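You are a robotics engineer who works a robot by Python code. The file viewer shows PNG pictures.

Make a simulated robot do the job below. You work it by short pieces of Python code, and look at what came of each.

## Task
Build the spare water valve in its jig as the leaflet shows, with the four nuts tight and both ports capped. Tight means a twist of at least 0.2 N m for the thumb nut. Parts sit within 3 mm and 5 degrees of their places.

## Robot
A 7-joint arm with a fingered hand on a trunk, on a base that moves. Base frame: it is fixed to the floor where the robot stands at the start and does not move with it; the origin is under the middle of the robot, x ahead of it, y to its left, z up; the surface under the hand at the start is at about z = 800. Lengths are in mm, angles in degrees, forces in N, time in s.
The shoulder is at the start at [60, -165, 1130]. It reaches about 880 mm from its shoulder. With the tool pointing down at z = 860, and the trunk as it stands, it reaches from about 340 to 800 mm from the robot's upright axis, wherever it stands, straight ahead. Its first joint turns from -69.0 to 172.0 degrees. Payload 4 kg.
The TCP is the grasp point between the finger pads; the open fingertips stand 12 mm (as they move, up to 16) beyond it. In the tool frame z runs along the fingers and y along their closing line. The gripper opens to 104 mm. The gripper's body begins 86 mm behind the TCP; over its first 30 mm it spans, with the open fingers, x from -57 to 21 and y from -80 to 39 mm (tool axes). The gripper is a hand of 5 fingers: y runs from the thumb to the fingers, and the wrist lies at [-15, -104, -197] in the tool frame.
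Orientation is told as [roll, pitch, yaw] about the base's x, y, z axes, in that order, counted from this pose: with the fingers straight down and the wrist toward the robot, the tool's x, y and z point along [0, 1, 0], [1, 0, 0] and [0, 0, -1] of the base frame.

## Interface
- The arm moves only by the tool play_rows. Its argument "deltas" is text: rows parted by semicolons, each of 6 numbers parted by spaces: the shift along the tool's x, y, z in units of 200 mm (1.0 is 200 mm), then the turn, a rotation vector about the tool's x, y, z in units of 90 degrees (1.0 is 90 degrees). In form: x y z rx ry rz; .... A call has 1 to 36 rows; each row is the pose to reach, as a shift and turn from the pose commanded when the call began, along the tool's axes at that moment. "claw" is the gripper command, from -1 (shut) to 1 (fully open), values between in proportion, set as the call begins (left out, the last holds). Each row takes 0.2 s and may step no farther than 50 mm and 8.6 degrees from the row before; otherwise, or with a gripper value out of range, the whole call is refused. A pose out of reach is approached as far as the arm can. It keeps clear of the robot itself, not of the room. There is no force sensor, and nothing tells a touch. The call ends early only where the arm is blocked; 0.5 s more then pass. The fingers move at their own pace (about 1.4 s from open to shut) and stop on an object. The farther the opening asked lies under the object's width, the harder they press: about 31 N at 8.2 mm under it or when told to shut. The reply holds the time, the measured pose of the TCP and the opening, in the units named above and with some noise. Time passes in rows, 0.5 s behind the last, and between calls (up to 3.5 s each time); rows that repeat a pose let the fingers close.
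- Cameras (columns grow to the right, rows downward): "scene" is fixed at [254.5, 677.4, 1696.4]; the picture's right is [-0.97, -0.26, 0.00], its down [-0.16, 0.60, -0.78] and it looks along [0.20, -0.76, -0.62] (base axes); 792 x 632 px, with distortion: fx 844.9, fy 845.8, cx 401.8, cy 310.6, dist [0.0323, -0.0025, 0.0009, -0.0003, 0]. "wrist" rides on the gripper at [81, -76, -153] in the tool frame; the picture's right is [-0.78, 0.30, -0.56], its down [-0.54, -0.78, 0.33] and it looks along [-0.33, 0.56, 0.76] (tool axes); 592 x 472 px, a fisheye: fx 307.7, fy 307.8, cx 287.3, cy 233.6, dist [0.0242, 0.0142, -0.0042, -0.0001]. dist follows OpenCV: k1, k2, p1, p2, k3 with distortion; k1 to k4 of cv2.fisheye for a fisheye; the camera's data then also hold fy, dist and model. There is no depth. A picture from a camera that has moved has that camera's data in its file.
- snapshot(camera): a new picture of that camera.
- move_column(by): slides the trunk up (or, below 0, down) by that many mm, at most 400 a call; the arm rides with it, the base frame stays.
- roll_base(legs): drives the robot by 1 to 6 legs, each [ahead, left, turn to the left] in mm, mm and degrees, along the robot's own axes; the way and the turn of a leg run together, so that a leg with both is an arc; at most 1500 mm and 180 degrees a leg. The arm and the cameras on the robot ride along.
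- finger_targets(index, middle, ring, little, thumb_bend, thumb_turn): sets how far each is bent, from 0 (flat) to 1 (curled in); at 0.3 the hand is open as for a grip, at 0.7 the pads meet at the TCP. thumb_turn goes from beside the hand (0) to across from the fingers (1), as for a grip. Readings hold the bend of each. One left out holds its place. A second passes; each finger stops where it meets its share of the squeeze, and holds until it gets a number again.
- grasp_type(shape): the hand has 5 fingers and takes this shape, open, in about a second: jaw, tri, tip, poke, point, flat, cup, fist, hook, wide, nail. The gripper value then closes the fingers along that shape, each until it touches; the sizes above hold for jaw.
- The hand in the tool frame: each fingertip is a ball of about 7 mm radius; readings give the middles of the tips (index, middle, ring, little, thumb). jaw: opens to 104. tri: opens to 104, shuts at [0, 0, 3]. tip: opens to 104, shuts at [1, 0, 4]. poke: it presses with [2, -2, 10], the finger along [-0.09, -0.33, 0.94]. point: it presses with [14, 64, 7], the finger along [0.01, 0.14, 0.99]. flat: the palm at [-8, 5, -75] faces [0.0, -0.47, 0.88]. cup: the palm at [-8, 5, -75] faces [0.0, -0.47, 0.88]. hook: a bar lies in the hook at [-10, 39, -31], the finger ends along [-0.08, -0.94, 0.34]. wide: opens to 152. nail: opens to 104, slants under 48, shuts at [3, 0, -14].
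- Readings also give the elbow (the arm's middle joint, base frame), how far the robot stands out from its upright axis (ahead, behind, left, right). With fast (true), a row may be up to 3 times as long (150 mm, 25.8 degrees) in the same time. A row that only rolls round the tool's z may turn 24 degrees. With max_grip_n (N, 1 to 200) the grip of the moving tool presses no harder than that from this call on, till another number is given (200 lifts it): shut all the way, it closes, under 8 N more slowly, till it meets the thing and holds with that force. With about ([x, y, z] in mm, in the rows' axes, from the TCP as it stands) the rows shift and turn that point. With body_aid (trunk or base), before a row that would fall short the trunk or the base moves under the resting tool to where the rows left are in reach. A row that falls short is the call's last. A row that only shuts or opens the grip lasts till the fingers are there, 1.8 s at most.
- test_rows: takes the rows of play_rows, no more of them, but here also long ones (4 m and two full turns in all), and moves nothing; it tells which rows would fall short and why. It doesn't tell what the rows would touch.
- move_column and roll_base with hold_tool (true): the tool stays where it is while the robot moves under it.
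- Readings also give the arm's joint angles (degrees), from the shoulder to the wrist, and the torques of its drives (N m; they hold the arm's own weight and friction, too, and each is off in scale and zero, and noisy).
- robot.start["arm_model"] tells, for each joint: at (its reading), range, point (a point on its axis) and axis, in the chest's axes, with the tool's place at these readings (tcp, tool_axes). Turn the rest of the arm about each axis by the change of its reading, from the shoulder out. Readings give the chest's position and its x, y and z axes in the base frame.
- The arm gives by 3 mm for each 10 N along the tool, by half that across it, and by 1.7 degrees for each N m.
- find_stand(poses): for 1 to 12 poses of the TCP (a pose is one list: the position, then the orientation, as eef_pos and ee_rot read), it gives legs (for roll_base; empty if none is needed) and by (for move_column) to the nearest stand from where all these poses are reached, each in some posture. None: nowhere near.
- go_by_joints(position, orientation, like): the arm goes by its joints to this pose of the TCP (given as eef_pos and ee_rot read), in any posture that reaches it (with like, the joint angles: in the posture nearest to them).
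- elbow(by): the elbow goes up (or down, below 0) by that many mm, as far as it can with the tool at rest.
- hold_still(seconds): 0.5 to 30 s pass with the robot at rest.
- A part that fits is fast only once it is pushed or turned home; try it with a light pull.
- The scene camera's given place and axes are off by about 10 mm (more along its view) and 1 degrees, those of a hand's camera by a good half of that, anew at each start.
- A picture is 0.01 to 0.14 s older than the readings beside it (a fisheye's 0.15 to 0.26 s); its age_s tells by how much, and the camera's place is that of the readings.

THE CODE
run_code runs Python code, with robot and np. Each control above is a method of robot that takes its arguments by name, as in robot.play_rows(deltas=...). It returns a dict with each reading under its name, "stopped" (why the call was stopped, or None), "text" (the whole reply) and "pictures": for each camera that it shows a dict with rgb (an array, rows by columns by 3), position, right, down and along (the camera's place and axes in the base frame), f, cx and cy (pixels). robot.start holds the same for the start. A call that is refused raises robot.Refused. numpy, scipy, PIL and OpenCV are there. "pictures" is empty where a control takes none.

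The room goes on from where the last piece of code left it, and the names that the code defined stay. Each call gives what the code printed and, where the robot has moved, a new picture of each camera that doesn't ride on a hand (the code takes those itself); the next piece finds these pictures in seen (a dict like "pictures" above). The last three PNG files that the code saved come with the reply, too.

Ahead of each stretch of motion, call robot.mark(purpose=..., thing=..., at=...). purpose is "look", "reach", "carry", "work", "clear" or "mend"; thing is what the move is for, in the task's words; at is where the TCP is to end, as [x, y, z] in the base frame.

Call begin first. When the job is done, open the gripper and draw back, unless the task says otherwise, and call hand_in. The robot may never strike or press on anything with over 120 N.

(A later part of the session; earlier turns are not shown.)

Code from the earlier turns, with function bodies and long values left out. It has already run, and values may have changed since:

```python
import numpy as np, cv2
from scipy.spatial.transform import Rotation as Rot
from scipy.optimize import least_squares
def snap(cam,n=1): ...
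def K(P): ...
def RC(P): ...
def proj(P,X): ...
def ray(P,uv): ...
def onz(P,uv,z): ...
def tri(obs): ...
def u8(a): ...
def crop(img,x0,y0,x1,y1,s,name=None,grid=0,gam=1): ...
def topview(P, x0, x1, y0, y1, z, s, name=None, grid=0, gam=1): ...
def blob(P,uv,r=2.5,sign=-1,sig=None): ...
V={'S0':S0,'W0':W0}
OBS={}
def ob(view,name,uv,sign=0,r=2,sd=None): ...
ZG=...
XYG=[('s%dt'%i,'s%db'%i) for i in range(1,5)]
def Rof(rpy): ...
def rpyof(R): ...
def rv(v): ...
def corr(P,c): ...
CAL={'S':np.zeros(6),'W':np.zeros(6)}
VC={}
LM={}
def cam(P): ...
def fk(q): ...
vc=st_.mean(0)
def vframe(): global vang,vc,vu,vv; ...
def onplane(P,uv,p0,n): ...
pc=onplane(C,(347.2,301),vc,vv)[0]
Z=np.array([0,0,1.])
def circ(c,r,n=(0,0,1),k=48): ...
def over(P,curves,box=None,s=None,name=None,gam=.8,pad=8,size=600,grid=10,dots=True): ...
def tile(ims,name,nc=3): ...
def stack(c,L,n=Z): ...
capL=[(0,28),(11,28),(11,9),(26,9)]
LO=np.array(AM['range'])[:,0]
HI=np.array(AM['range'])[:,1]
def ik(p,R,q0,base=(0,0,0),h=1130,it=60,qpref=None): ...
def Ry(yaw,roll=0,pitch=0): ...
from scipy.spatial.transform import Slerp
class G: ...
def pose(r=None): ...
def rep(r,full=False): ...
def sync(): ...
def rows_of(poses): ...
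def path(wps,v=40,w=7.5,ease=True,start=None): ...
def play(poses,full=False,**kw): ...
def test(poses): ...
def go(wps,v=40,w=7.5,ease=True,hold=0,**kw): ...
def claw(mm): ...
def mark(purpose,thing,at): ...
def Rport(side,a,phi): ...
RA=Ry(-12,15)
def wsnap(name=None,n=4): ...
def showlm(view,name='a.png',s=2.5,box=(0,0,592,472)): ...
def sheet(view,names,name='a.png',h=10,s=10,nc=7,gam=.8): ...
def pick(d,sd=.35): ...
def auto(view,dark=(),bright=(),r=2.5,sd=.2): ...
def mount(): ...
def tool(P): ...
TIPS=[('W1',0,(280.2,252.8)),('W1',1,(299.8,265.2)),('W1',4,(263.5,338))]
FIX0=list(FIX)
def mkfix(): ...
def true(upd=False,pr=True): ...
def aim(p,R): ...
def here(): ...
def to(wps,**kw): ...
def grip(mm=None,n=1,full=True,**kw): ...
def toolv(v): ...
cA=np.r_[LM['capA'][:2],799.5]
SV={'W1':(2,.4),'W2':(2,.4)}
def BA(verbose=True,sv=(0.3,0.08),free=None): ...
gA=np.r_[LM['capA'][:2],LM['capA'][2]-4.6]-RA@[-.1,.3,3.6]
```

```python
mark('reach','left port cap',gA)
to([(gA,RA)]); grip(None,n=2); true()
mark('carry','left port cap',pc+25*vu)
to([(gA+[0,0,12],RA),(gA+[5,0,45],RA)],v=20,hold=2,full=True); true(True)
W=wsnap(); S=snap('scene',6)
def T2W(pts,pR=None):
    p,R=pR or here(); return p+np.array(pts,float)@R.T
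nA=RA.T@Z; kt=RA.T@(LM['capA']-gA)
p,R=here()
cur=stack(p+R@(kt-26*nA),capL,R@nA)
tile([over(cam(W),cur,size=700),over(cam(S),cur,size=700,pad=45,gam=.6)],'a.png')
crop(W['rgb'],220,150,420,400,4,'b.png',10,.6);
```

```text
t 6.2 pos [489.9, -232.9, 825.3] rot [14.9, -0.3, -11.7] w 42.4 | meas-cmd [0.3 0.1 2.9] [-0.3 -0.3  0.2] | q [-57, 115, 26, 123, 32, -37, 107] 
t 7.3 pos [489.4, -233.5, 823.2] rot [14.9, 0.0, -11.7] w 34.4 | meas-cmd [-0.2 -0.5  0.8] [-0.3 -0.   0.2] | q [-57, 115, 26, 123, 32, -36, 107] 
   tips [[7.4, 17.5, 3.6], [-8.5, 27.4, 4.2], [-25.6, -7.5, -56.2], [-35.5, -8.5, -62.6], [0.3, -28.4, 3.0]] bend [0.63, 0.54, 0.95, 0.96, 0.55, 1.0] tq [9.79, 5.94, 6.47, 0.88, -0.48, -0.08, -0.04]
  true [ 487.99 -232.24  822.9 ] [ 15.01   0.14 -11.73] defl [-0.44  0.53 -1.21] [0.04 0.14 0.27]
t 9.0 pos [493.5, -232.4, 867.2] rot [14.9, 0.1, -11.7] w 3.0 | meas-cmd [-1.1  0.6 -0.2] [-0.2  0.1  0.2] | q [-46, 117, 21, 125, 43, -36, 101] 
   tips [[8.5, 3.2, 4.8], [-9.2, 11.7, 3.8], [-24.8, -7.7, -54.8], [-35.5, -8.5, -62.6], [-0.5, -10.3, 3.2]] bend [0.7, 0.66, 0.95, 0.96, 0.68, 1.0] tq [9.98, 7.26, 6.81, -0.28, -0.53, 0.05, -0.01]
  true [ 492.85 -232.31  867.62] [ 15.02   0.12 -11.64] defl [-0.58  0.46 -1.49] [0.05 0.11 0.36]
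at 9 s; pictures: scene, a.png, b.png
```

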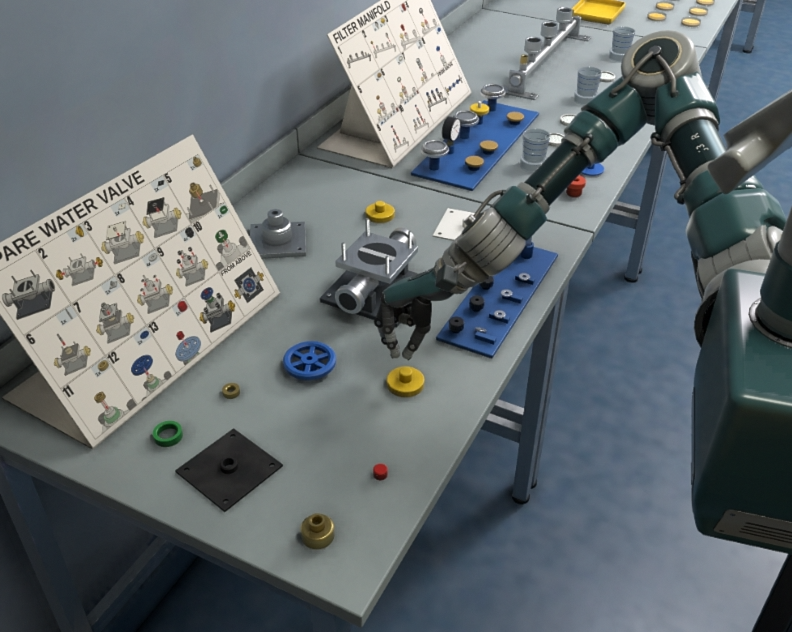

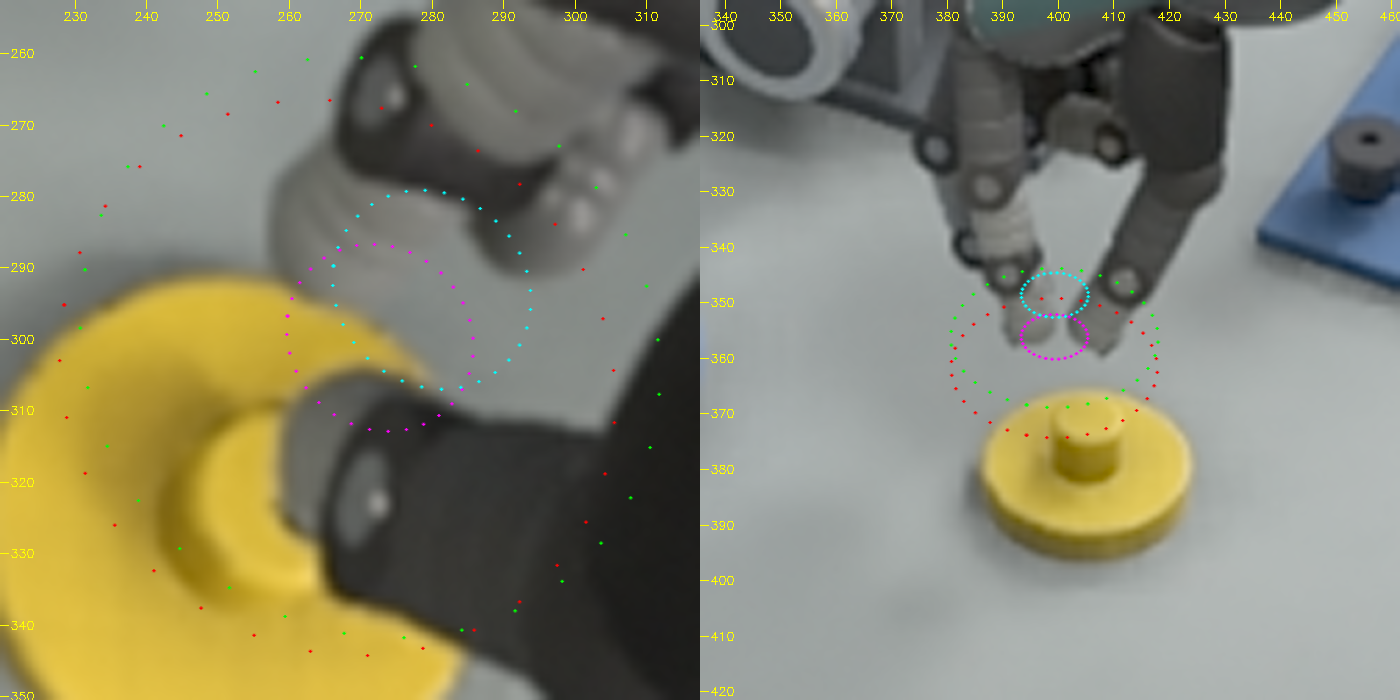

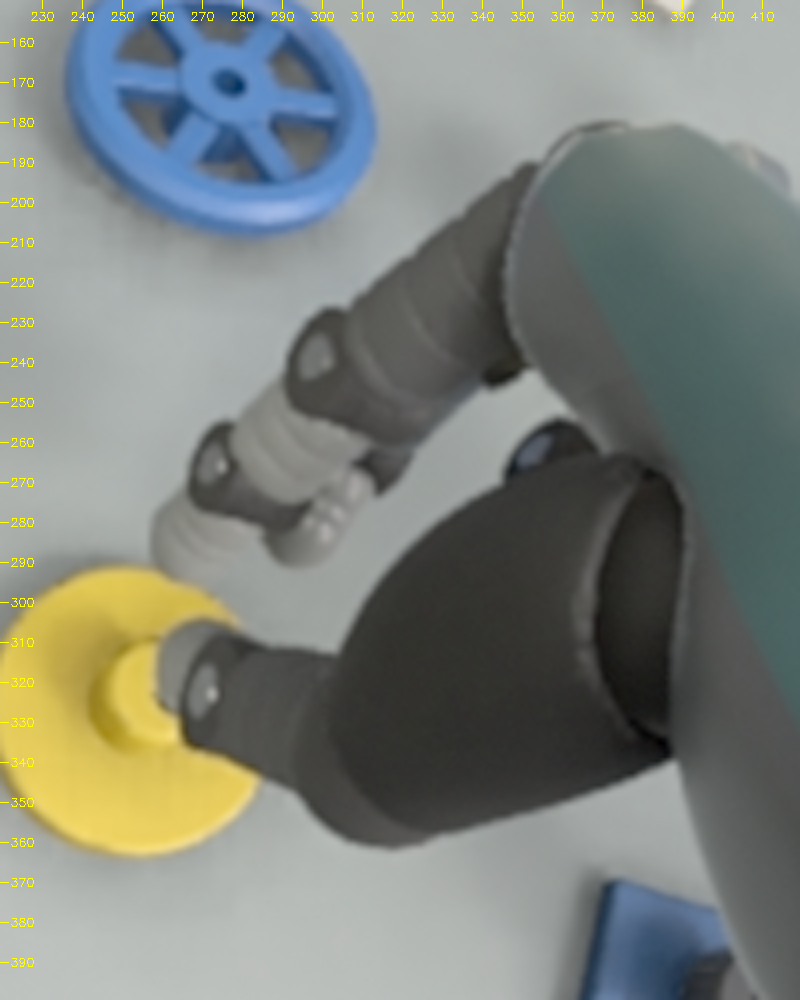

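```python
from scipy.ndimage import map_coordinates
from scipy.spatial import ConvexHull
def feat(P,kind):
    a=P['rgb'].astype(np.float32);r,g,b=a[...,0],a[...,1],a[...,2];s=r+g+b+30
    return {'yellow':((r+g)/2-b),'red':r-(g+b)/2,'green':g-(r+b)/2,'blue':b-(r+g)/2,'dark':-s/3,'bright':s/3}[kind]
def edges(F,u,n,rng,thr):
    t=np.arange(-rng-1,rng+1.01,.25); S=map_coordinates(F,[u[:,1:2]+n[:,1:2]*t,u[:,0:1]+n[:,0:1]*t],order=3 if F.size<0 else 1,mode='nearest')
    from scipy.ndimage import gaussian_filter1d
    D=-gaussian_filter1d(S,2.5,axis=1,order=1,mode='nearest')*4; D[:,:4]=-1e9;D[:,-4:]=-1e9
    k=D.argmax(1);i=np.arange(len(k));m=D[i,k];a=D[i,k-1];b=D[i,k+1]
    ok=(m>thr)&(a>-1e8)&(b>-1e8); d=t[k]+.25*.5*(a-b)/np.where(ok,a-2*m+b-1e-9,-1)
    return d,ok
def sil(C,X,step=2.0):
    U=proj(C,X);h=ConvexHull(U).vertices;I=[];N=[]
    for a,b in zip(h,np.roll(h,-1)):
        d=U[b]-U[a];L=np.linalg.norm(d);k=max(1,int(L/step))
        for j in range(k): I.append((a,b,(j+.5)/k));N.append([d[1]/L,-d[0]/L])
    I=np.array(I);return I[:,0].astype(int),I[:,1].astype(int),I[:,2:3],np.array(N)
def fitsil(model,x0,views,prior=None,rngs=(5,3,2,1.5),thr=4,show=None,size=600):
    # views: (picture, feature, weight, keep(u) or None); model(x)-> list of point sets, each convex
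    x=np.array(x0,float);Fs=[cv2.GaussianBlur(feat(v[0],v[1]),(0,0),.5) for v in views]
    for rng in rngs:
        M=[]
        for v,F in zip(views,Fs):
            for j,X in enumerate(model(x)):
                a,b,t,n=sil(v[0],X);u=proj(v[0],X[a]*(1-t)+X[b]*t);d,ok=edges(F,u,n,rng,thr)
                ok&=(u[:,0]>3)&(u[:,1]>3)&(u[:,0]<F.shape[1]-4)&(u[:,1]<F.shape[0]-4)
                if len(v)>3 and v[3] is not None: ok&=v[3](u)
                M.append((v,j,a[ok],b[ok],t[ok],n[ok],(u+n*d[:,None])[ok]))
        def f(x,det=False):
            Xs=model(x);r=[((proj(v[0],Xs[j][a]*(1-t)+Xs[j][b]*t)-e)*n).sum(1) for v,j,a,b,t,n,e in M]
            if det: return r
            r=[q/(1+(q/.4)**2)**.4*m[0][2] for q,m in zip(r,M)]
            if prior is not None: r.append((x-x0)/np.array(prior)*.5)
            return np.concatenate(r)
        o=least_squares(f,x);x=o.x
    print('  fit',np.round(x,2),[(len(r),round(float(np.median(np.abs(r))),2)) for r in f(x,True) if len(r)])
    if show:
        ims=[]
        for v in views:
            U=proj(v[0],np.vstack(model(x)));m=(U.min(0)+U.max(0))/2;h=int(min((U.max(0)-U.min(0)).max()/2+10,230))
            x0_=int(np.clip(m[0]-h,0,v[0]['rgb'].shape[1]-2*h));y0=int(np.clip(m[1]-h,0,v[0]['rgb'].shape[0]-2*h));box=(x0_,y0,x0_+2*h,y0+2*h);s=size/(2*h)
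            im=crop(v[0]['rgb'],*box,s,None,20,.7)
            for X in model(x):
                a,b,t,n=sil(v[0],X,3)
                for q in proj(v[0],X[a]*(1-t)+X[b]*t): cv2.circle(im,tuple(np.round(((q-box[:2]+.5)*s-.5)*16).astype(int).tolist()),16,(255,0,0),-1,cv2.LINE_AA,4)
            for m in M:
                if m[0] is v:
                    for q in m[6]: cv2.circle(im,tuple(np.round(((q-box[:2]+.5)*s-.5)*16).astype(int).tolist()),12,(0,255,255),-1,cv2.LINE_AA,4)
            ims.append(im)
        tile(ims,show)
    return x
def solid(c,L,n=Z): return np.vstack([circ(np.array(c)+np.array(n)*h,r,n,72)[:-1] for h,r in L])
# cap as it lay before (two settled views), then now
x=fitsil(lambda x:[solid([x[0],x[1],x[2]],[(0,x[3]),(x[4]-1,x[3]),(x[4],x[3]-1)])],[488.9,-232,799.5,28,11],[(cam('W3'),'yellow',1,lambda u:(u[:,1]<330)&(u[:,0]+0*u[:,1]<272)|(u[:,0]>302)&(u[:,1]<300)),(cam('W0'),'yellow',1),(cam('S0'),'yellow',1)],prior=[5,5,2,2,1])
capR,capH,tz=x[3],x[4],x[2]
x=fitsil(lambda x:[solid([x[0],x[1],tz],[(0,capR),(capH-1,capR),(capH,capR-1)])],[484,-230],[(cam(W),'yellow',1),(cam(S),'yellow',.5)],show='a.png')
cA2=x
```

```text
fit [ 488.6  -231.52  800.24   27.92   11.36] [(36, 0.31), (74, 0.12), (70, 0.08)]
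  fit [ 484.02 -231.35] [(62, 0.43), (72, 0.24)]
at 9 s; pictures: a.png
```

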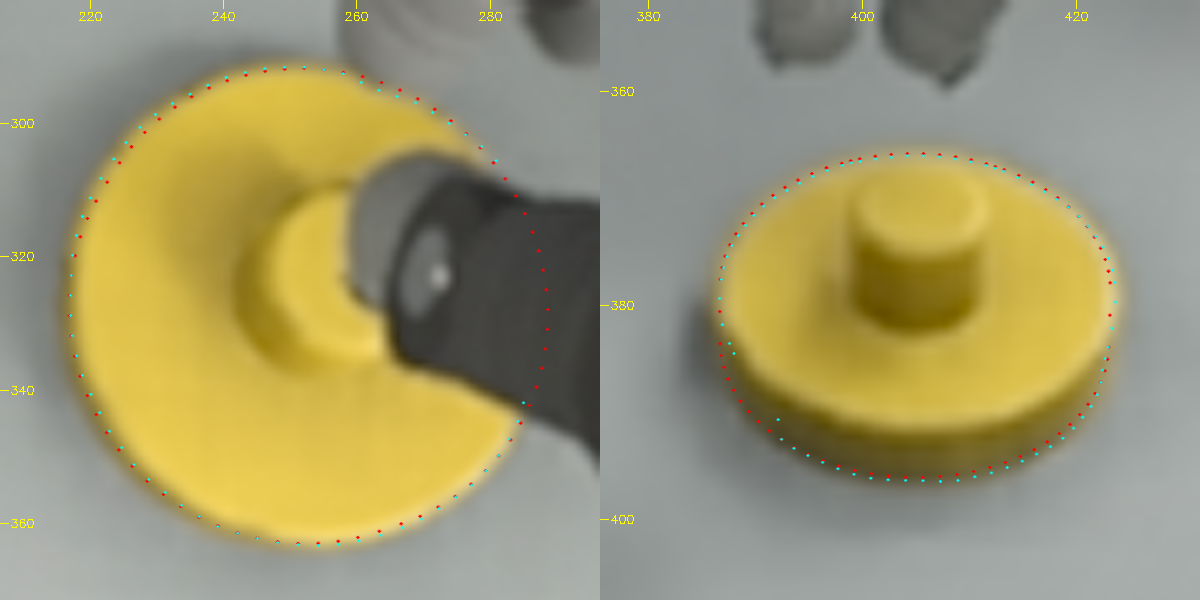

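```python
RA=Ry(-12,10)
gA=np.r_[cA2,821.8]-RA@[-.1,.3,3.6]; print(gA)
mark('mend','left port cap',gA)
to([(gA+[0,0,22],RA),(gA,RA)],v=12,claw=claw(36),hold=1,full=True); p,R=true()
if abs(p[2]-gA[2])<1.2 and np.linalg.norm(p-gA)<2:
    grip(None,n=2); true()
W=wsnap(); crop(W['rgb'],210,230,350,370,5,'a.png',10,.7);
```

```text
[ 483.61 -231.8   825.36]
t 10.3 pos [485.0, -231.6, 825.9] rot [9.8, 0.0, -12.3] w 34.0 | meas-cmd [-0.4  0.9  0.7] [-0.3  0.1 -0.1] | q [-56, 120, 25, 125, 33, -42, 109] 
   tips [[8.8, 25.4, 4.0], [-8.8, 24.8, 4.4], [-24.8, -7.7, -54.8], [-35.5, -8.5, -62.6], [0.1, -26.1, 2.8]] bend [0.56, 0.56, 0.95, 0.96, 0.57, 1.0] tq [9.46, 5.74, 5.35, 0.79, -0.38, -0.09, 0.05]
  true [ 483.99 -232.19  825.64] [  9.96   0.04 -12.17] defl [ 0.37 -0.39  0.27] [-0.03  0.04 -0.17]
t 11.6 pos [484.9, -231.1, 826.0] rot [9.9, 0.0, -12.2] w 14.7 | meas-cmd [-0.5  1.4  0.8] [-0.2  0.1  0. ] | q [-56, 120, 25, 125, 33, -42, 109] 
   tips [[8.7, 7.2, 4.1], [-7.8, 11.2, 3.3], [-24.8, -7.7, -54.8], [-35.5, -8.5, -62.6], [0.2, -23.3, 3.4]] bend [0.69, 0.67, 0.95, 0.96, 0.59, 1.0] tq [9.95, 7.0, 4.8, -0.08, -0.14, -0.07, -0.15]
  true [ 483.98 -231.68  825.83] [  9.99   0.02 -12.14] defl [0.37 0.11 0.47] [-0.01  0.02 -0.14]
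at 12 s; pictures: scene, a.png
```

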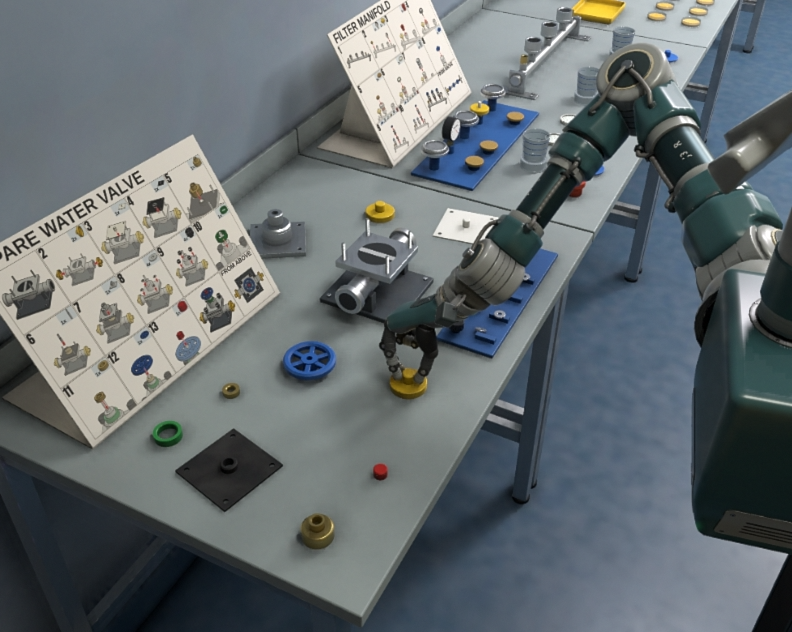

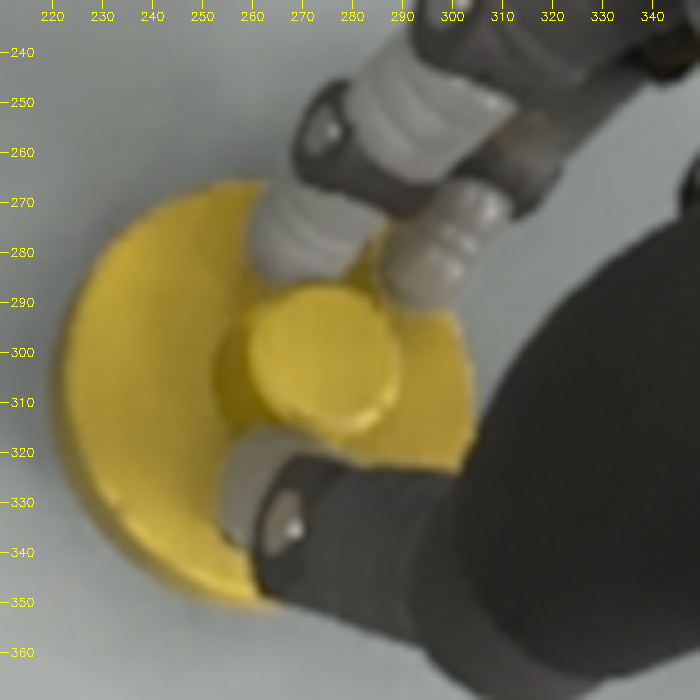

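```python
rep(robot.hold_still(seconds=0.6),True); p,R=true()
W=wsnap(); S=snap('scene',10)
tips=T2W(G.r['fingertips'],(p,R)); print(tips[[0,1,4]])
tile([over(cam(S),[t[None] for t in tips[[0,1,4]]]+stack([477,-230,800.2],capL[:2]),size=750,pad=8,gam=.55),over(cam(W),[t[None] for t in tips[[0,1,4]]],size=750,pad=35,gam=.6)],'a.png')
```

```text
t 12.2 pos [484.5, -231.1, 825.7] rot [9.9, 0.1, -12.2] w 11.0 | meas-cmd [-0.9  1.4  0.5] [-0.2  0.2  0. ] | q [-56, 120, 25, 125, 33, -42, 109] 
   tips [[8.0, 7.8, 3.4], [-9.2, 6.3, 3.5], [-25.2, -7.0, -55.8], [-37.2, -8.2, -62.1], [0.7, -20.7, 2.7]] bend [0.7, 0.7, 0.95, 0.97, 0.61, 1.0] tq [9.77, 6.06, 5.17, 0.21, -0.48, -0.26, -0.01]
  true [ 483.53 -231.7   825.5 ] [  9.99   0.12 -12.13] defl [-0.08  0.1   0.14] [ 0.02  0.12 -0.13]
[[ 492.93 -225.06  823.52]
 [ 487.9  -241.29  820.44]
 [ 463.53 -226.22  823.  ]]
at 12 s; pictures: scene, a.png
```

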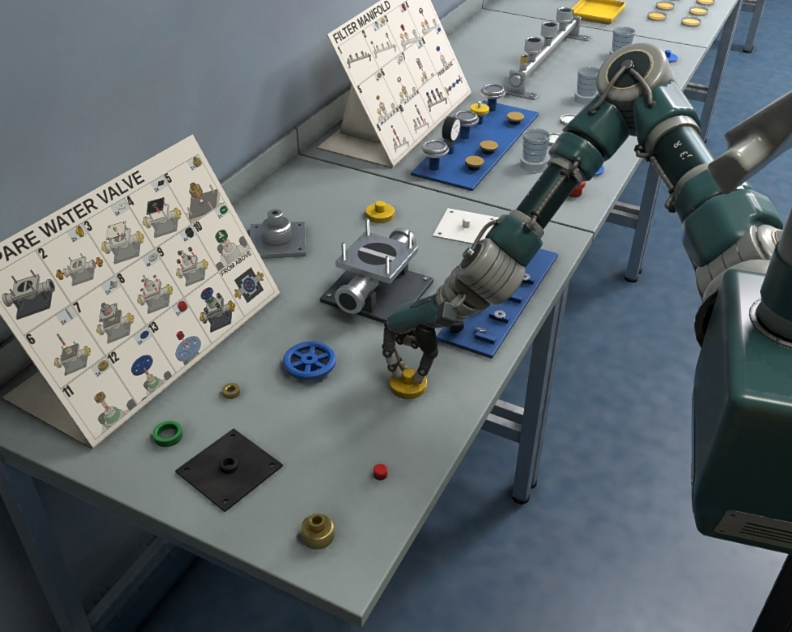

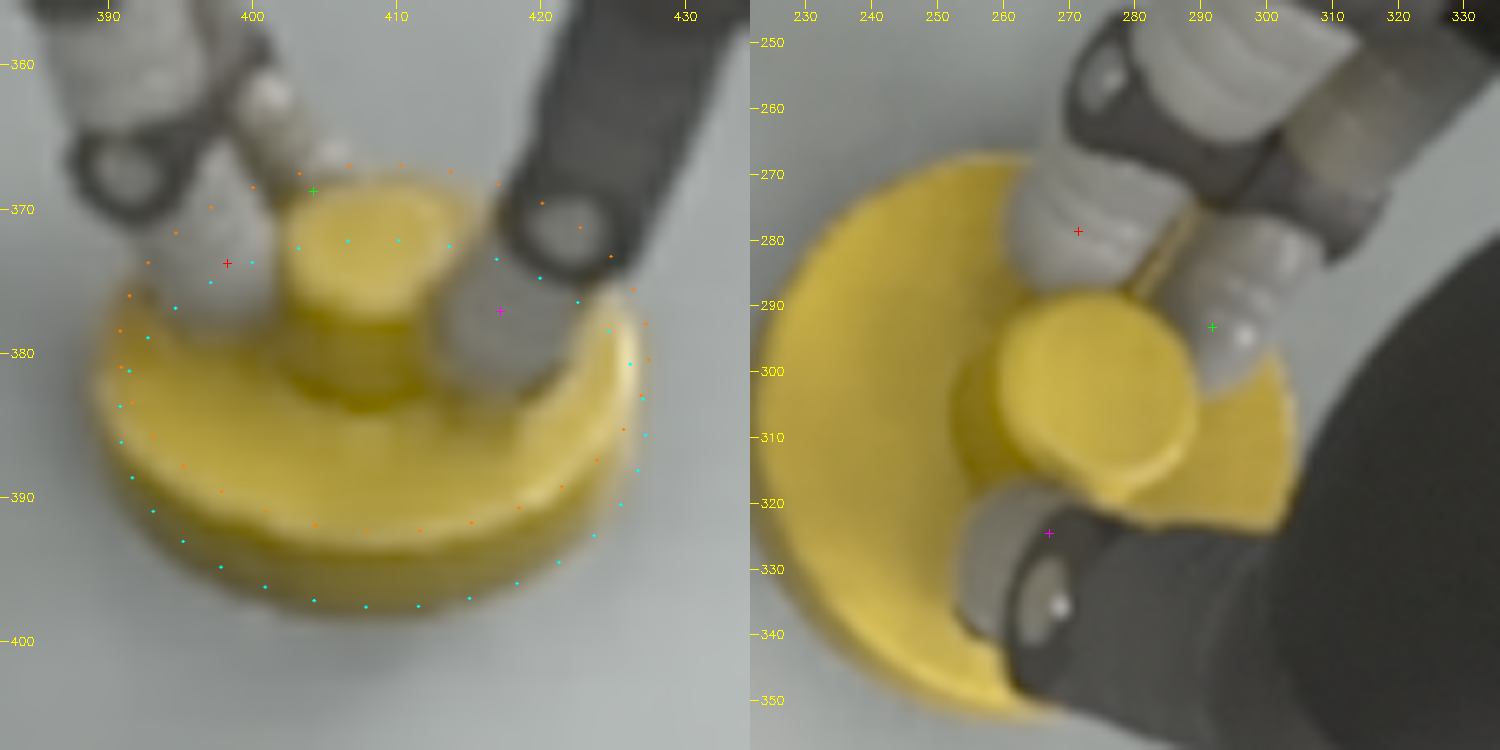

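```python
x=fitsil(lambda x:[solid([x[0],x[1],tz],[(0,capR),(capH-1,capR),(capH,capR-1)])],[478,-229.5],[(cam(W),'yellow',1,lambda u:u[:,0]<260),(cam(S),'yellow',.5,lambda u:u[:,1]>378)])
p,R=true(True,False); capT=R.T@(np.r_[x,tz]-p); capN=R.T@Z; print(capT,capN)
mark('carry','left port cap',pc+25*vu)
to([(p+[0,0,12],None),(p+[12,0,50],None)],v=20,hold=2,full=True); p,R=true(True)
W=wsnap(); S=snap('scene',8)
capS=[(0,capR),(capH-1,capR),(capH,capR-1)]
def capfit(W,S,p,R,T0,N0,kw=None,ks=None,show='a.png',pr=(2,2,2,3,3)):
    a=np.cross(N0,[0,1,0]);a/=np.linalg.norm(a);b=np.cross(N0,a)
    def un(x):
        n=N0+np.radians(x[3])*a+np.radians(x[4])*b; return T0+x[:3],n/np.linalg.norm(n)
    vs=[(cam(W),'yellow',1,kw)]+([(cam(S),'yellow',1,ks)] if S is not None else [])
    x=fitsil(lambda x:[solid(p+R@un(x)[0],capS,R@un(x)[1])],np.zeros(5),vs,prior=pr,show=show,rngs=(3,2,1.5))
    return un(x)
print(capfit(W,S,p,R,capT,capN))
```

```text
fit [ 479.2  -229.58] [(33, 0.5), (37, 0.63)]
[-3.24 -4.63 25.09] [ 0.17 -0.   -0.98]
t 13.6 pos [495.6, -233.1, 874.3] rot [9.9, 0.2, -12.2] w 6.0 | meas-cmd [-1.8 -0.6 -0.9] [-0.2  0.3  0. ] | q [-46, 121, 22, 125, 46, -40, 101] 
   tips [[10.3, 9.0, 4.9], [-12.1, 2.0, 1.8], [-24.7, -4.6, -64.9], [-36.9, -6.0, -69.0], [0.2, -16.9, 2.8]] bend [0.67, 0.72, 1.0, 1.0, 0.62, 1.0] tq [11.37, 7.75, 6.41, -0.41, -0.62, -0.03, 0.01]
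  true [ 496.07 -233.52  873.05] [ 10.08   0.25 -12.26] defl [ 0.53 -1.82 -2.45] [ 0.11  0.11 -0.13]
  fit [ 1.71 -1.03 -0.22 -0.59 -4.52] [(54, 0.16), (64, 0.47)]
(array([-1.53, -5.66, 24.87]), array([ 0.16,  0.08, -0.98]))
at 14 s; pictures: scene, a.png
```

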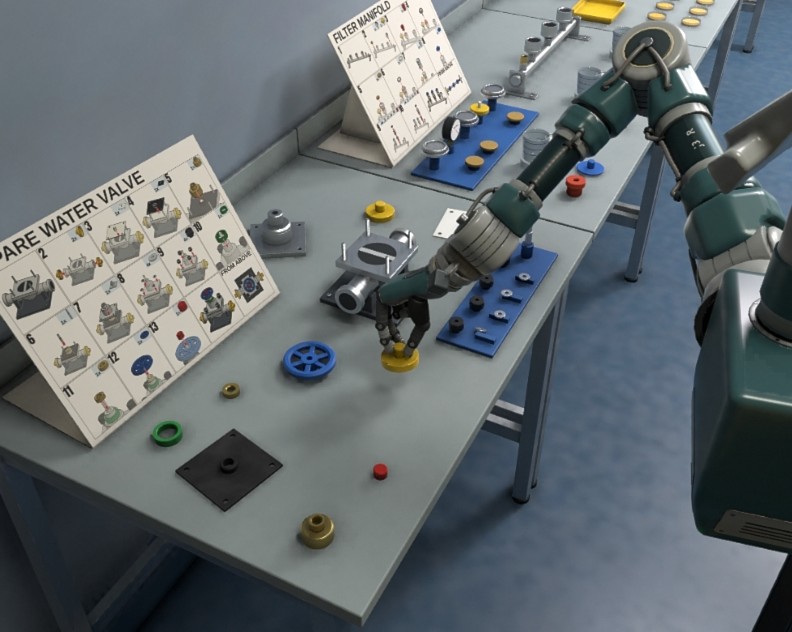

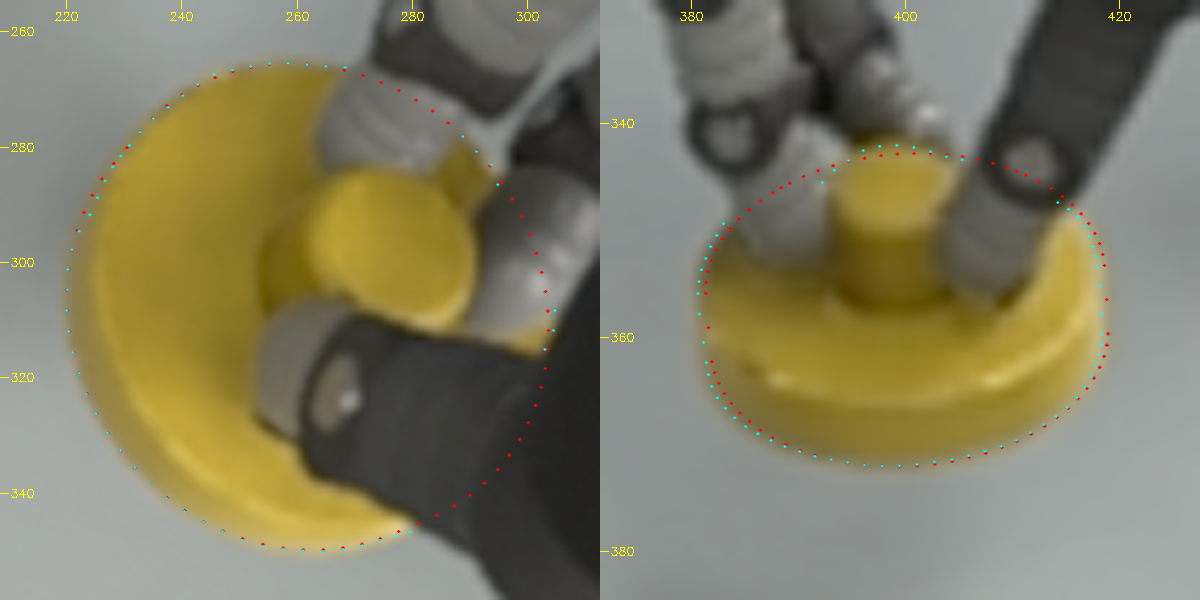

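```python
def ptsfit(model,x0,obs,prior=None):
    # obs: (camera, curve index, list of pixels) -> distance from pixels to the projected curve
    from scipy.spatial import cKDTree
    def f(x):
        M=model(x);r=[]
        for C,j,uv in obs:
            U=proj(C,M[j]);uv=np.atleast_2d(np.array(uv,float))
            if len(U)==1: r+=list((U[0]-uv[0])*1.5);continue
            for q in uv:
                A=U[:-1];D=U[1:]-A;t=np.clip(((q-A)*D).sum(1)/(D*D).sum(1),0,1);E=q-A-t[:,None]*D;k=np.argmin((E*E).sum(1))
                r.append((E[k,0]*D[k,1]-E[k,1]*D[k,0])/np.linalg.norm(D[k]))
        if prior is not None: r+=list((x-x0)/np.array(prior)*.4)
        return np.array(r)
    o=least_squares(f,np.array(x0,float),diff_step=None,x_scale=1.0); print('  ptsfit',np.round(o.x,2),'rms %.2f'%np.sqrt((o.fun**2).mean())); return o.x
def unN(N0,a1,a2):
    a=np.cross([0,1,0],N0) if abs(N0[1])<.9 else np.cross([1,0,0],N0);a=a/np.linalg.norm(a);b=np.cross(N0,a);n=N0+np.tan(np.radians(a1))*a+np.tan(np.radians(a2))*b;return n/np.linalg.norm(n)
capL=[(0,27.9),(11,27.5),(11,9),(25.3,8.7)]
def capm(x):
    c=p+R@(capT+x[:3]);n=R@unN(capN,x[3],x[4]); return stack(c,capL,n)+[(c+25.3*n)[None]]
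cw,cs=cam(W),cam(S)
x=ptsfit(capm,np.zeros(5),[(cw,4,[(276.5,297.5)]),(cs,4,[(398.8,346.2)]),(cw,0,[(220.3,306),(226,329),(243,345.5),(262,349.8)]),(cw,1,[(258,265.3),(240,269.5),(228,282),(225,306),(231,325),(245,339.5),(265,346.5),(304.5,310)]),
 (cs,0,[(398,372),(388,370),(410,369.3)]),(cs,1,[(398,366.5),(388,364.3),(410,363.7),(380.8,356),(418.5,355)])])
T1=capT+x[:3];N1=unN(capN,x[3],x[4]);print(T1,N1,R@N1,T1+20*N1)
tile([over(cw,capm(x),size=700,gam=.7),over(cs,capm(x),size=700,gam=.7)],'a.png')
```

```text
ptsfit [ 2.69 -1.54 -1.98  0.13  3.99] rms 0.79
[-0.55 -6.17 23.11] [ 0.17  0.07 -0.98] [ 0.07 -0.02  1.  ] [ 2.87 -4.82  3.45]
at 14 s; pictures: a.png
```

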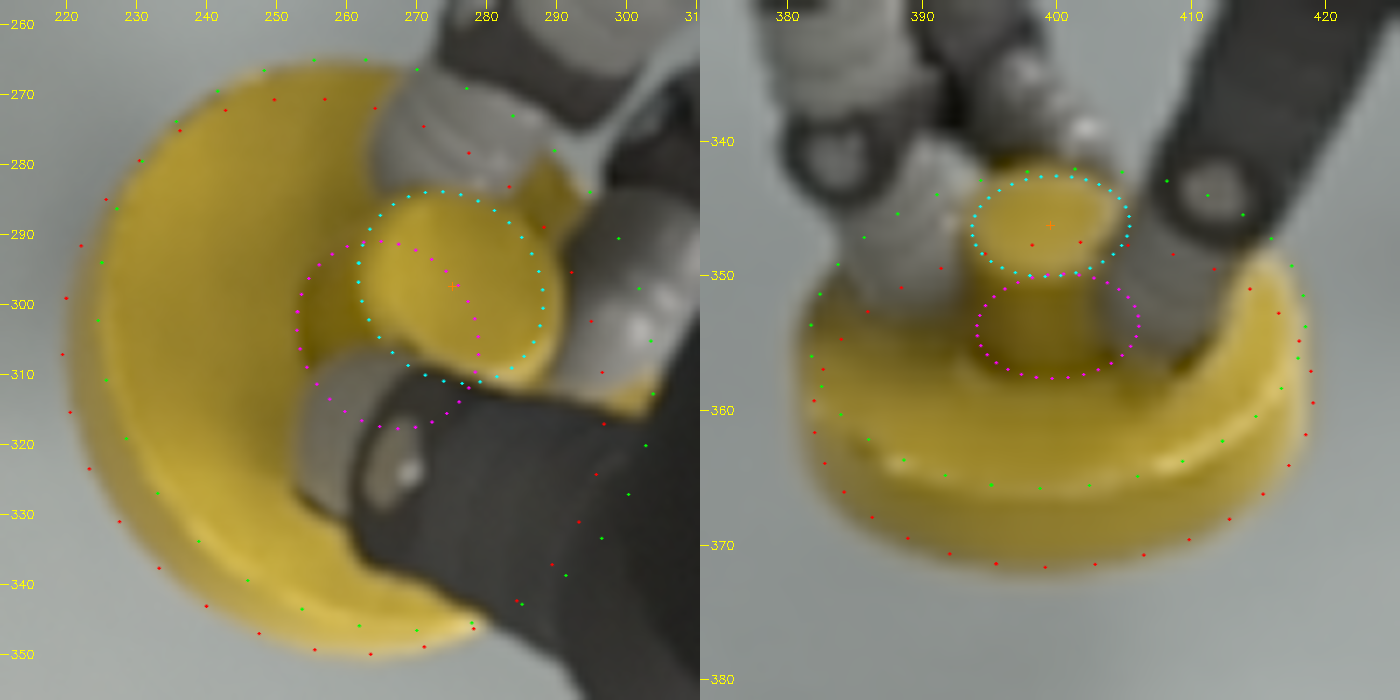

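```python
def align(R,nt,n):
    a=R@nt; ax=np.cross(a,n); s=np.linalg.norm(ax)
    return R if s<1e-9 else Rot.from_rotvec(ax/s*np.arctan2(s,a@n)).as_matrix()@R
def mix(R1,R2,t): return Slerp([0,1],Rot.from_matrix([R1,R2]))(t).as_matrix()
C=cam('S0'); pc=onplane(C,(347.2,301),vc,vv)[0]; print('port',pc,(pc-vc)@vu)
RL=align(Rport(1,10,60),N1,vu)
pre=pc+20*vu-RL@T1; print(pre,rpyof(RL))
p,R=here()
wps=[(p*.45+pre*.55+[0,22,28],mix(R,RL,.6)),(pre+[-4,14,18],RL),(pre,RL)]
ps=path([aim(*w) for w in wps],v=25,w=7); test(ps)
mark('carry','left port cap',pre)
play(ps+[ps[-1]]*2,True,max_grip_n=18); p,R=true(True)
W=wsnap('W4'); S=snap('scene',8)
capT,capN=T1,N1
cur=capm(np.zeros(5))+stack(pc,[(0,25),(-8,25)],vu)
tile([over(cam(W),cur,size=750,gam=.7),over(cam(S),cur,size=750,gam=.7)],'a.png'); showlm('W4','b.png',2)
```

```text
port [ 611.26 -341.08  850.16] 103.2296932090372
[ 625.79 -299.97  850.81] [-77.91  29.93  -7.5 ]
would fall short: row 9, 10, 11, 12, 13, 14, 15, 16 (row 9: joint 1, 2 at its end (1 is at the shoulder); short by 6.0 mm and 4.0 degrees; another posture of the arm reaches the last pose; with body_aid the robot looks for a place from which the rows are in reach)
fingertips at the last pose, as now bent (base frame): [[628.0, -302.0, 838.0], [632.0, -304.0, 861.0], [648.0, -243.0, 888.0], [653.0, -241.0, 899.0], [610.0, -300.0, 860.0]]
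t 15.9 pos [565.0, -250.0, 891.0] rot [-40.1, 16.6, -3.2] w 6.1 | meas-cmd [-62.1  49.   38. ] [ 33.5 -15.7 -10.8] | q [-66, 147, 46, 99, 68, -78, 53] 
   tips [[11.8, 7.2, 4.8], [-7.2, 3.2, 2.7], [-26.1, -4.5, -65.9], [-36.9, -6.0, -69.0], [-0.4, -17.4, 3.0]] bend [0.68, 0.71, 1.0, 1.0, 0.62, 1.0] tq [17.35, 2.8, 6.15, -2.13, -0.75, -0.39, 0.09]
  true [ 566.19 -250.58  890.29] [-40.19  16.6   -3.33] defl [-59.6   49.39  39.48] [ 33.32 -16.04 -10.91]
at 16 s; pictures: scene, a.png, b.png
```

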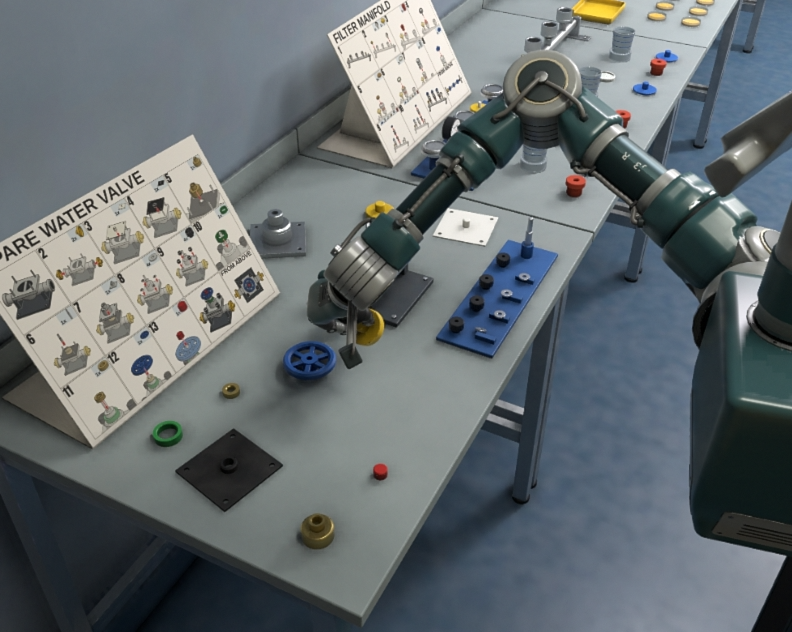

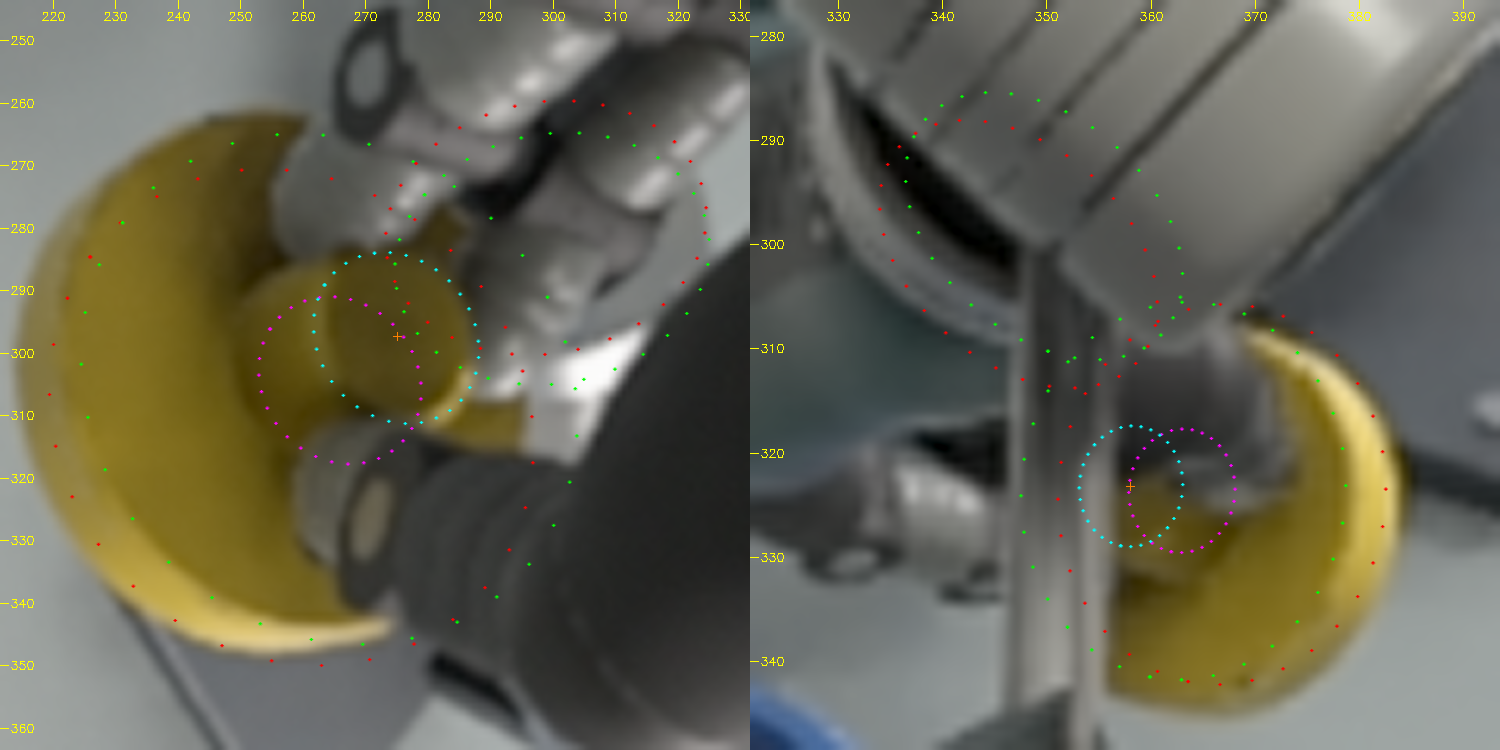

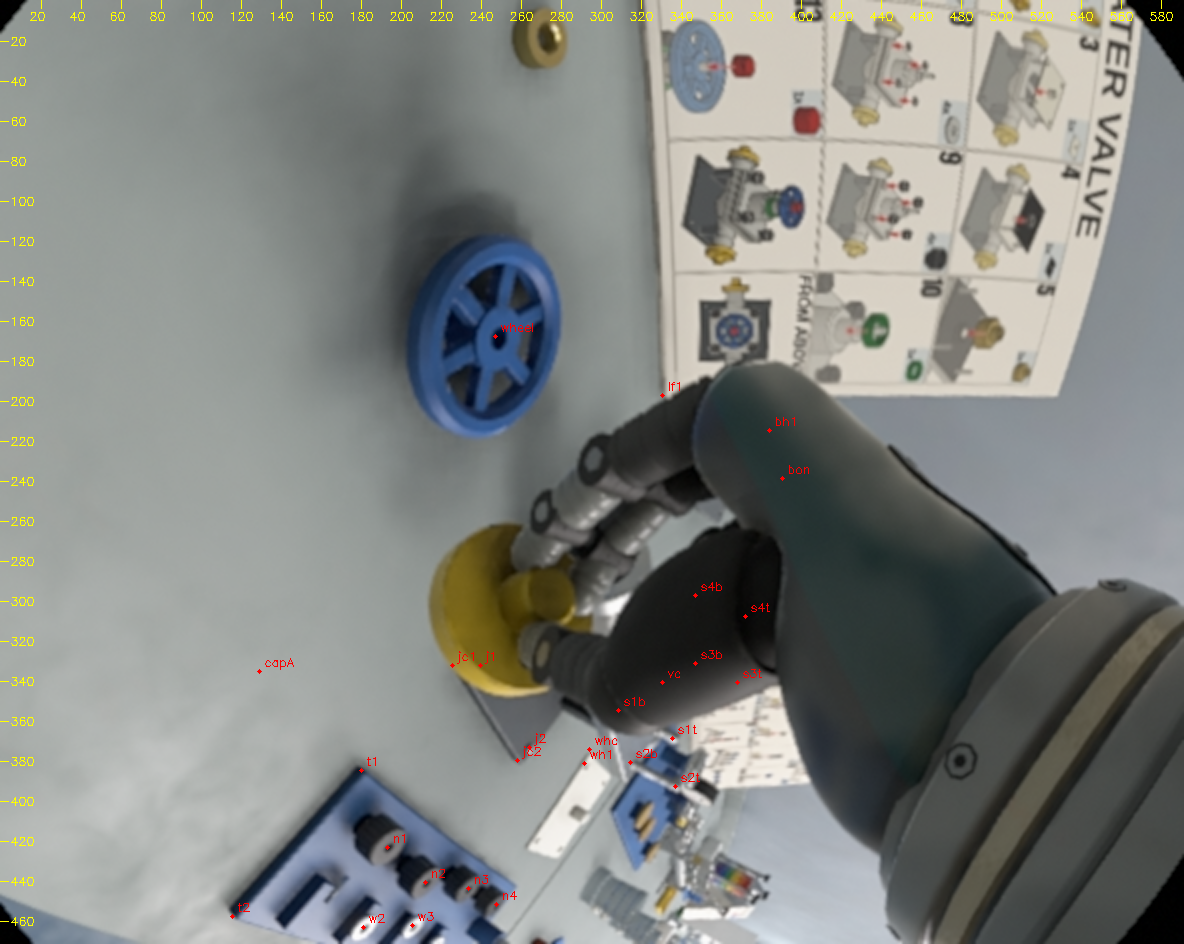

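```python
def test(poses,pr=True):
    t=robot.test_rows(deltas=rows_of(poses[:36]))['text']; ok=t.startswith('every row is in reach')
    if not ok and pr: print('TEST:',t.split('fingertips')[0][:600])
    return ok
def play(poses,full=False,check=True,**kw):
    for i in range(0,len(poses),36):
        ch=poses[i:i+36]
        if check and (len(ch)>3 or np.linalg.norm(ch[-1][0]-G.cp)>15) and 'body_aid' not in kw and not test(ch): raise RuntimeError('not played')
        r=robot.play_rows(deltas=rows_of(ch),**kw); G.cp,G.cR=ch[-1]
        rep(r,full)
        if r['stopped'] or 'short' in r['text'] or np.linalg.norm(np.array(r['eef_pos'])-G.cp)>25:
            print(r['text'][:300]); resync(); raise RuntimeError('stopped')
    return r
def resync():
    G.cp,G.cR=true(False,False); G.op=np.zeros(3); G.oR=np.eye(3)
del V['W4']
print(G.r['text'][:200])
resync()
p,R=here()
ps=path([([535,-265,1000],mix(R,Ry(-12,-20),.5))],v=40)
mark('mend','left port cap',ps[-1][0])
play(ps,True); true()
for phi in (60,70):
    RL=align(Rport(1,10,phi),N1,vu)
    for pp in ([590,-290,1000],pre): print(phi,np.round(ik(pp,RL,[60,25,-60,68,0,-100,-13])[0]))
```

```text
time_s: 15.9
eef_pos: [565.0, -250.0, 891.0]
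ee_rot: [-40.1, 16.6, -3.2]
gripper_width: 6.1
shape: tri
bend: [0.68, 0.71, 1.0, 1.0, 0.62, 1.0]
fingertips: [[11.8, 7.2, 4.8], [-7.2, 3.2, 2.7], [-26.1, 
t 17.2 pos [535.1, -262.9, 1000.1] rot [-30.2, 7.9, -6.9] w 6.0 | meas-cmd [0.1 2.1 0.1] [ 0.1 -0.   0.1] | q [-50, 134, 50, 111, 72, -82, 56] 
   tips [[11.8, 7.2, 4.8], [-9.1, 2.2, 2.5], [-26.1, -4.5, -65.9], [-36.9, -6.0, -69.0], [0.4, -17.5, 3.0]] bend [0.68, 0.71, 1.0, 1.0, 0.62, 1.0] tq [13.76, 5.49, 6.75, -2.82, -0.7, -0.41, -0.07]
  true [ 534.71 -263.66  999.51] [-30.07   7.92  -6.86] defl [-0.29  1.34 -0.49] [ 0.24 -0.03  0.08]
60 [  60.   26.  -49.   89.  -12. -115.  -31.]
60 [  46.   18.  -41.   71.  -25. -101.  -24.]
70 [ 40.  -4.  -8.  93. -62. -94. -55.]
70 [ 38.  12. -29.  74. -43. -94. -23.]
at 17 s; pictures: scene
```

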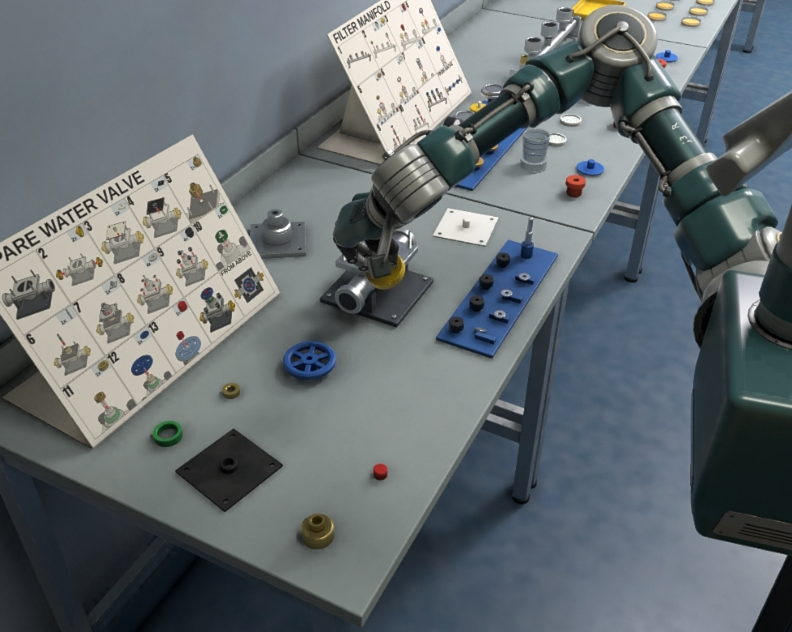

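```python
RL=align(Rport(1,10,65),N1,vu)
q0=np.array(G.r['joint angles'])
for pp,t in (([590,-285,990],.4),([590,-285,990],.7),([590,-285,990],1)):
    Rr=mix(here()[1],RL,t)
    q,e,a,el=ik(pp,Rr,[55,35,-50,80,10,-95,-5]); print(np.round(q),round(e,1),el)
    print([np.round(fk(q0+(q-q0)*s)[0]+[0,-4,1130]).astype(int).tolist() for s in np.linspace(0,1,7)])
```

```text
[ 102.   42. -104.   94.   53. -100.   31.] 0.0 [ 320.   -373.08 1183.39]
[[531, -261, 1003], [475, -452, 1048], [400, -540, 996], [394, -518, 906], [453, -429, 859], [528, -337, 888], [590, -289, 990]]
[ 101.   37. -107.   92.   47. -106.   23.] 0.0 [ 338.74 -349.07 1178.53]
[[531, -261, 1003], [469, -462, 1043], [388, -550, 981], [381, -521, 883], [442, -427, 835], [522, -337, 871], [590, -289, 990]]
[  43.    6.  -19.   91.  -49. -106.  -50.] 0.0 [ 305.35 -191.71  897.29]
[[531, -261, 1003], [512, -475, 1075], [430, -620, 1055], [383, -660, 966], [417, -601, 883], [510, -468, 881], [590, -289, 990]]
at 17 s; pictures: none, as the robot has not moved
```

```python
def gbj(p,R,like):
    r=robot.go_by_joints(position=[float(x) for x in p],orientation=[float(x) for x in rpyof(R)],like=[float(x) for x in like])
    G.cp,G.cR=np.array(p,float),R; G.op=np.zeros(3);G.oR=np.eye(3); return rep(r,True)
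Rr=mix(here()[1],RL,.5)
q=ik([590,-280,1000],Rr,[55,35,-50,80,10,-95,-5],it=14)[0]; print(q)
mark('mend','left port cap',[590,-280,1000])
try: gbj([590,-280,1000],Rr,q); print(G.r['elbow'],G.r['chest position'])
except robot.Refused as e: print('refused',e)
```

```text
[  66.75   33.1   -51.69   93.02   12.15 -115.     -0.3 ]
refused it found no way there; nothing moved
at 17 s; pictures: scene
```

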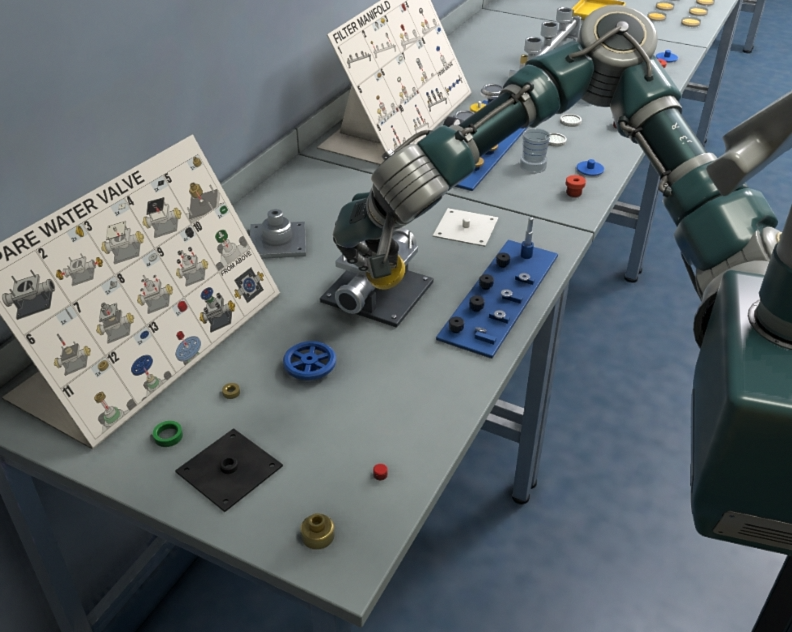

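```python
rng=np.random.default_rng(0); res=[]
p0=fk(q0)[0]+[0,-4,1130]
for k in range(60000):
    q=q0+rng.uniform([10,-90,-90,-40,-60,-30,-70],[100,-55,20,15,40,30,20])
    if (q<LO+5).any() or (q>HI-5).any(): continue
    t,R_,pts,_=fk(q); t=t+[0,-4,1130]
    if not(450<t[0]<650 and -480<t[1]<-250 and 980<t[2]<1100) or R_[2,2]>-.75: continue
    P=np.array([fk(q0+(q-q0)*s)[0]+[0,-4,1130] for s in np.linspace(0,1,9)])
    d=t-p0;s=np.clip((P-p0)@d/(d@d),0,1);dev=np.linalg.norm(P-p0-s[:,None]*d,axis=1).max();sink=min(p0[2],t[2])-P[:,2].min()
    if dev<170 and sink<35: res.append((q[0]-q[1]*.3,np.round(q),np.round(t),np.round(rpyof(R_)),round(dev),round(sink)))
res.sort(key=lambda a:-a[0]); print(len(res))
for a in res[:12]: print(a[1:])
```

```text
1184
(array([  49.,   51.,   -0.,  105.,   39., -101.,  -10.]), array([ 553., -420., 1099.]), array([-23.,  -9.,   8.]), 162, 0)
(array([ 47.,  51.,  11.,  77.,  85., -98.,  -7.]), array([ 547., -397., 1077.]), array([ 29., -14.,  15.]), 168, 0)
(array([  50.,   63.,  -10.,  103.,   77., -101.,   17.]), array([ 497., -339., 1066.]), array([8., 4., 8.]), 152, 0)
(array([ 47.,  55.,  -8., 119.,  41., -99.,   9.]), array([ 534., -344., 1099.]), array([-22., -16.,   7.]), 168, 0)
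(array([ 48.,  59.,  -1.,  91.,  52., -91.,   4.]), array([ 565., -475., 1084.]), array([ -2., -11.,  -6.]), 139, 0)
(array([ 48.,  60.,  -9., 104.,  53., -91.,  17.]), array([ 561., -394., 1082.]), array([ -5., -12.,  -4.]), 155, 0)
(array([  49.,   62.,   -8.,  111.,   56., -108.,   50.]), array([ 502., -370., 1078.]), array([  9.,   0., -30.]), 137, 0)
(array([  47.,   56.,  -17.,  116.,   28., -105.,   13.]), array([ 530., -391., 1051.]), array([-29.,  -8.,  -7.]), 164, 0)
(array([  49.,   65.,   -1.,   81.,   68., -101.,   44.]), array([ 526., -473., 1078.]), array([ 30.,  15., -36.]), 121, 0)
(array([ 47.,  57.,  -1.,  90.,  49., -89.,  35.]), array([ 590., -460., 1072.]), array([ 19.,  -7., -32.]), 157, 0)
(array([  47.,   57.,   -2.,   85.,  109., -108.,  -10.]), array([ 458., -319., 1075.]), array([30., -6., 44.]), 153, 0)
(array([ 47.,  61.,  -7., 108.,  66., -96.,  41.]), array([ 526., -324., 1083.]), array([ 17.,  -2., -13.]), 163, 0)
at 17 s; pictures: none, as the robot has not moved
```

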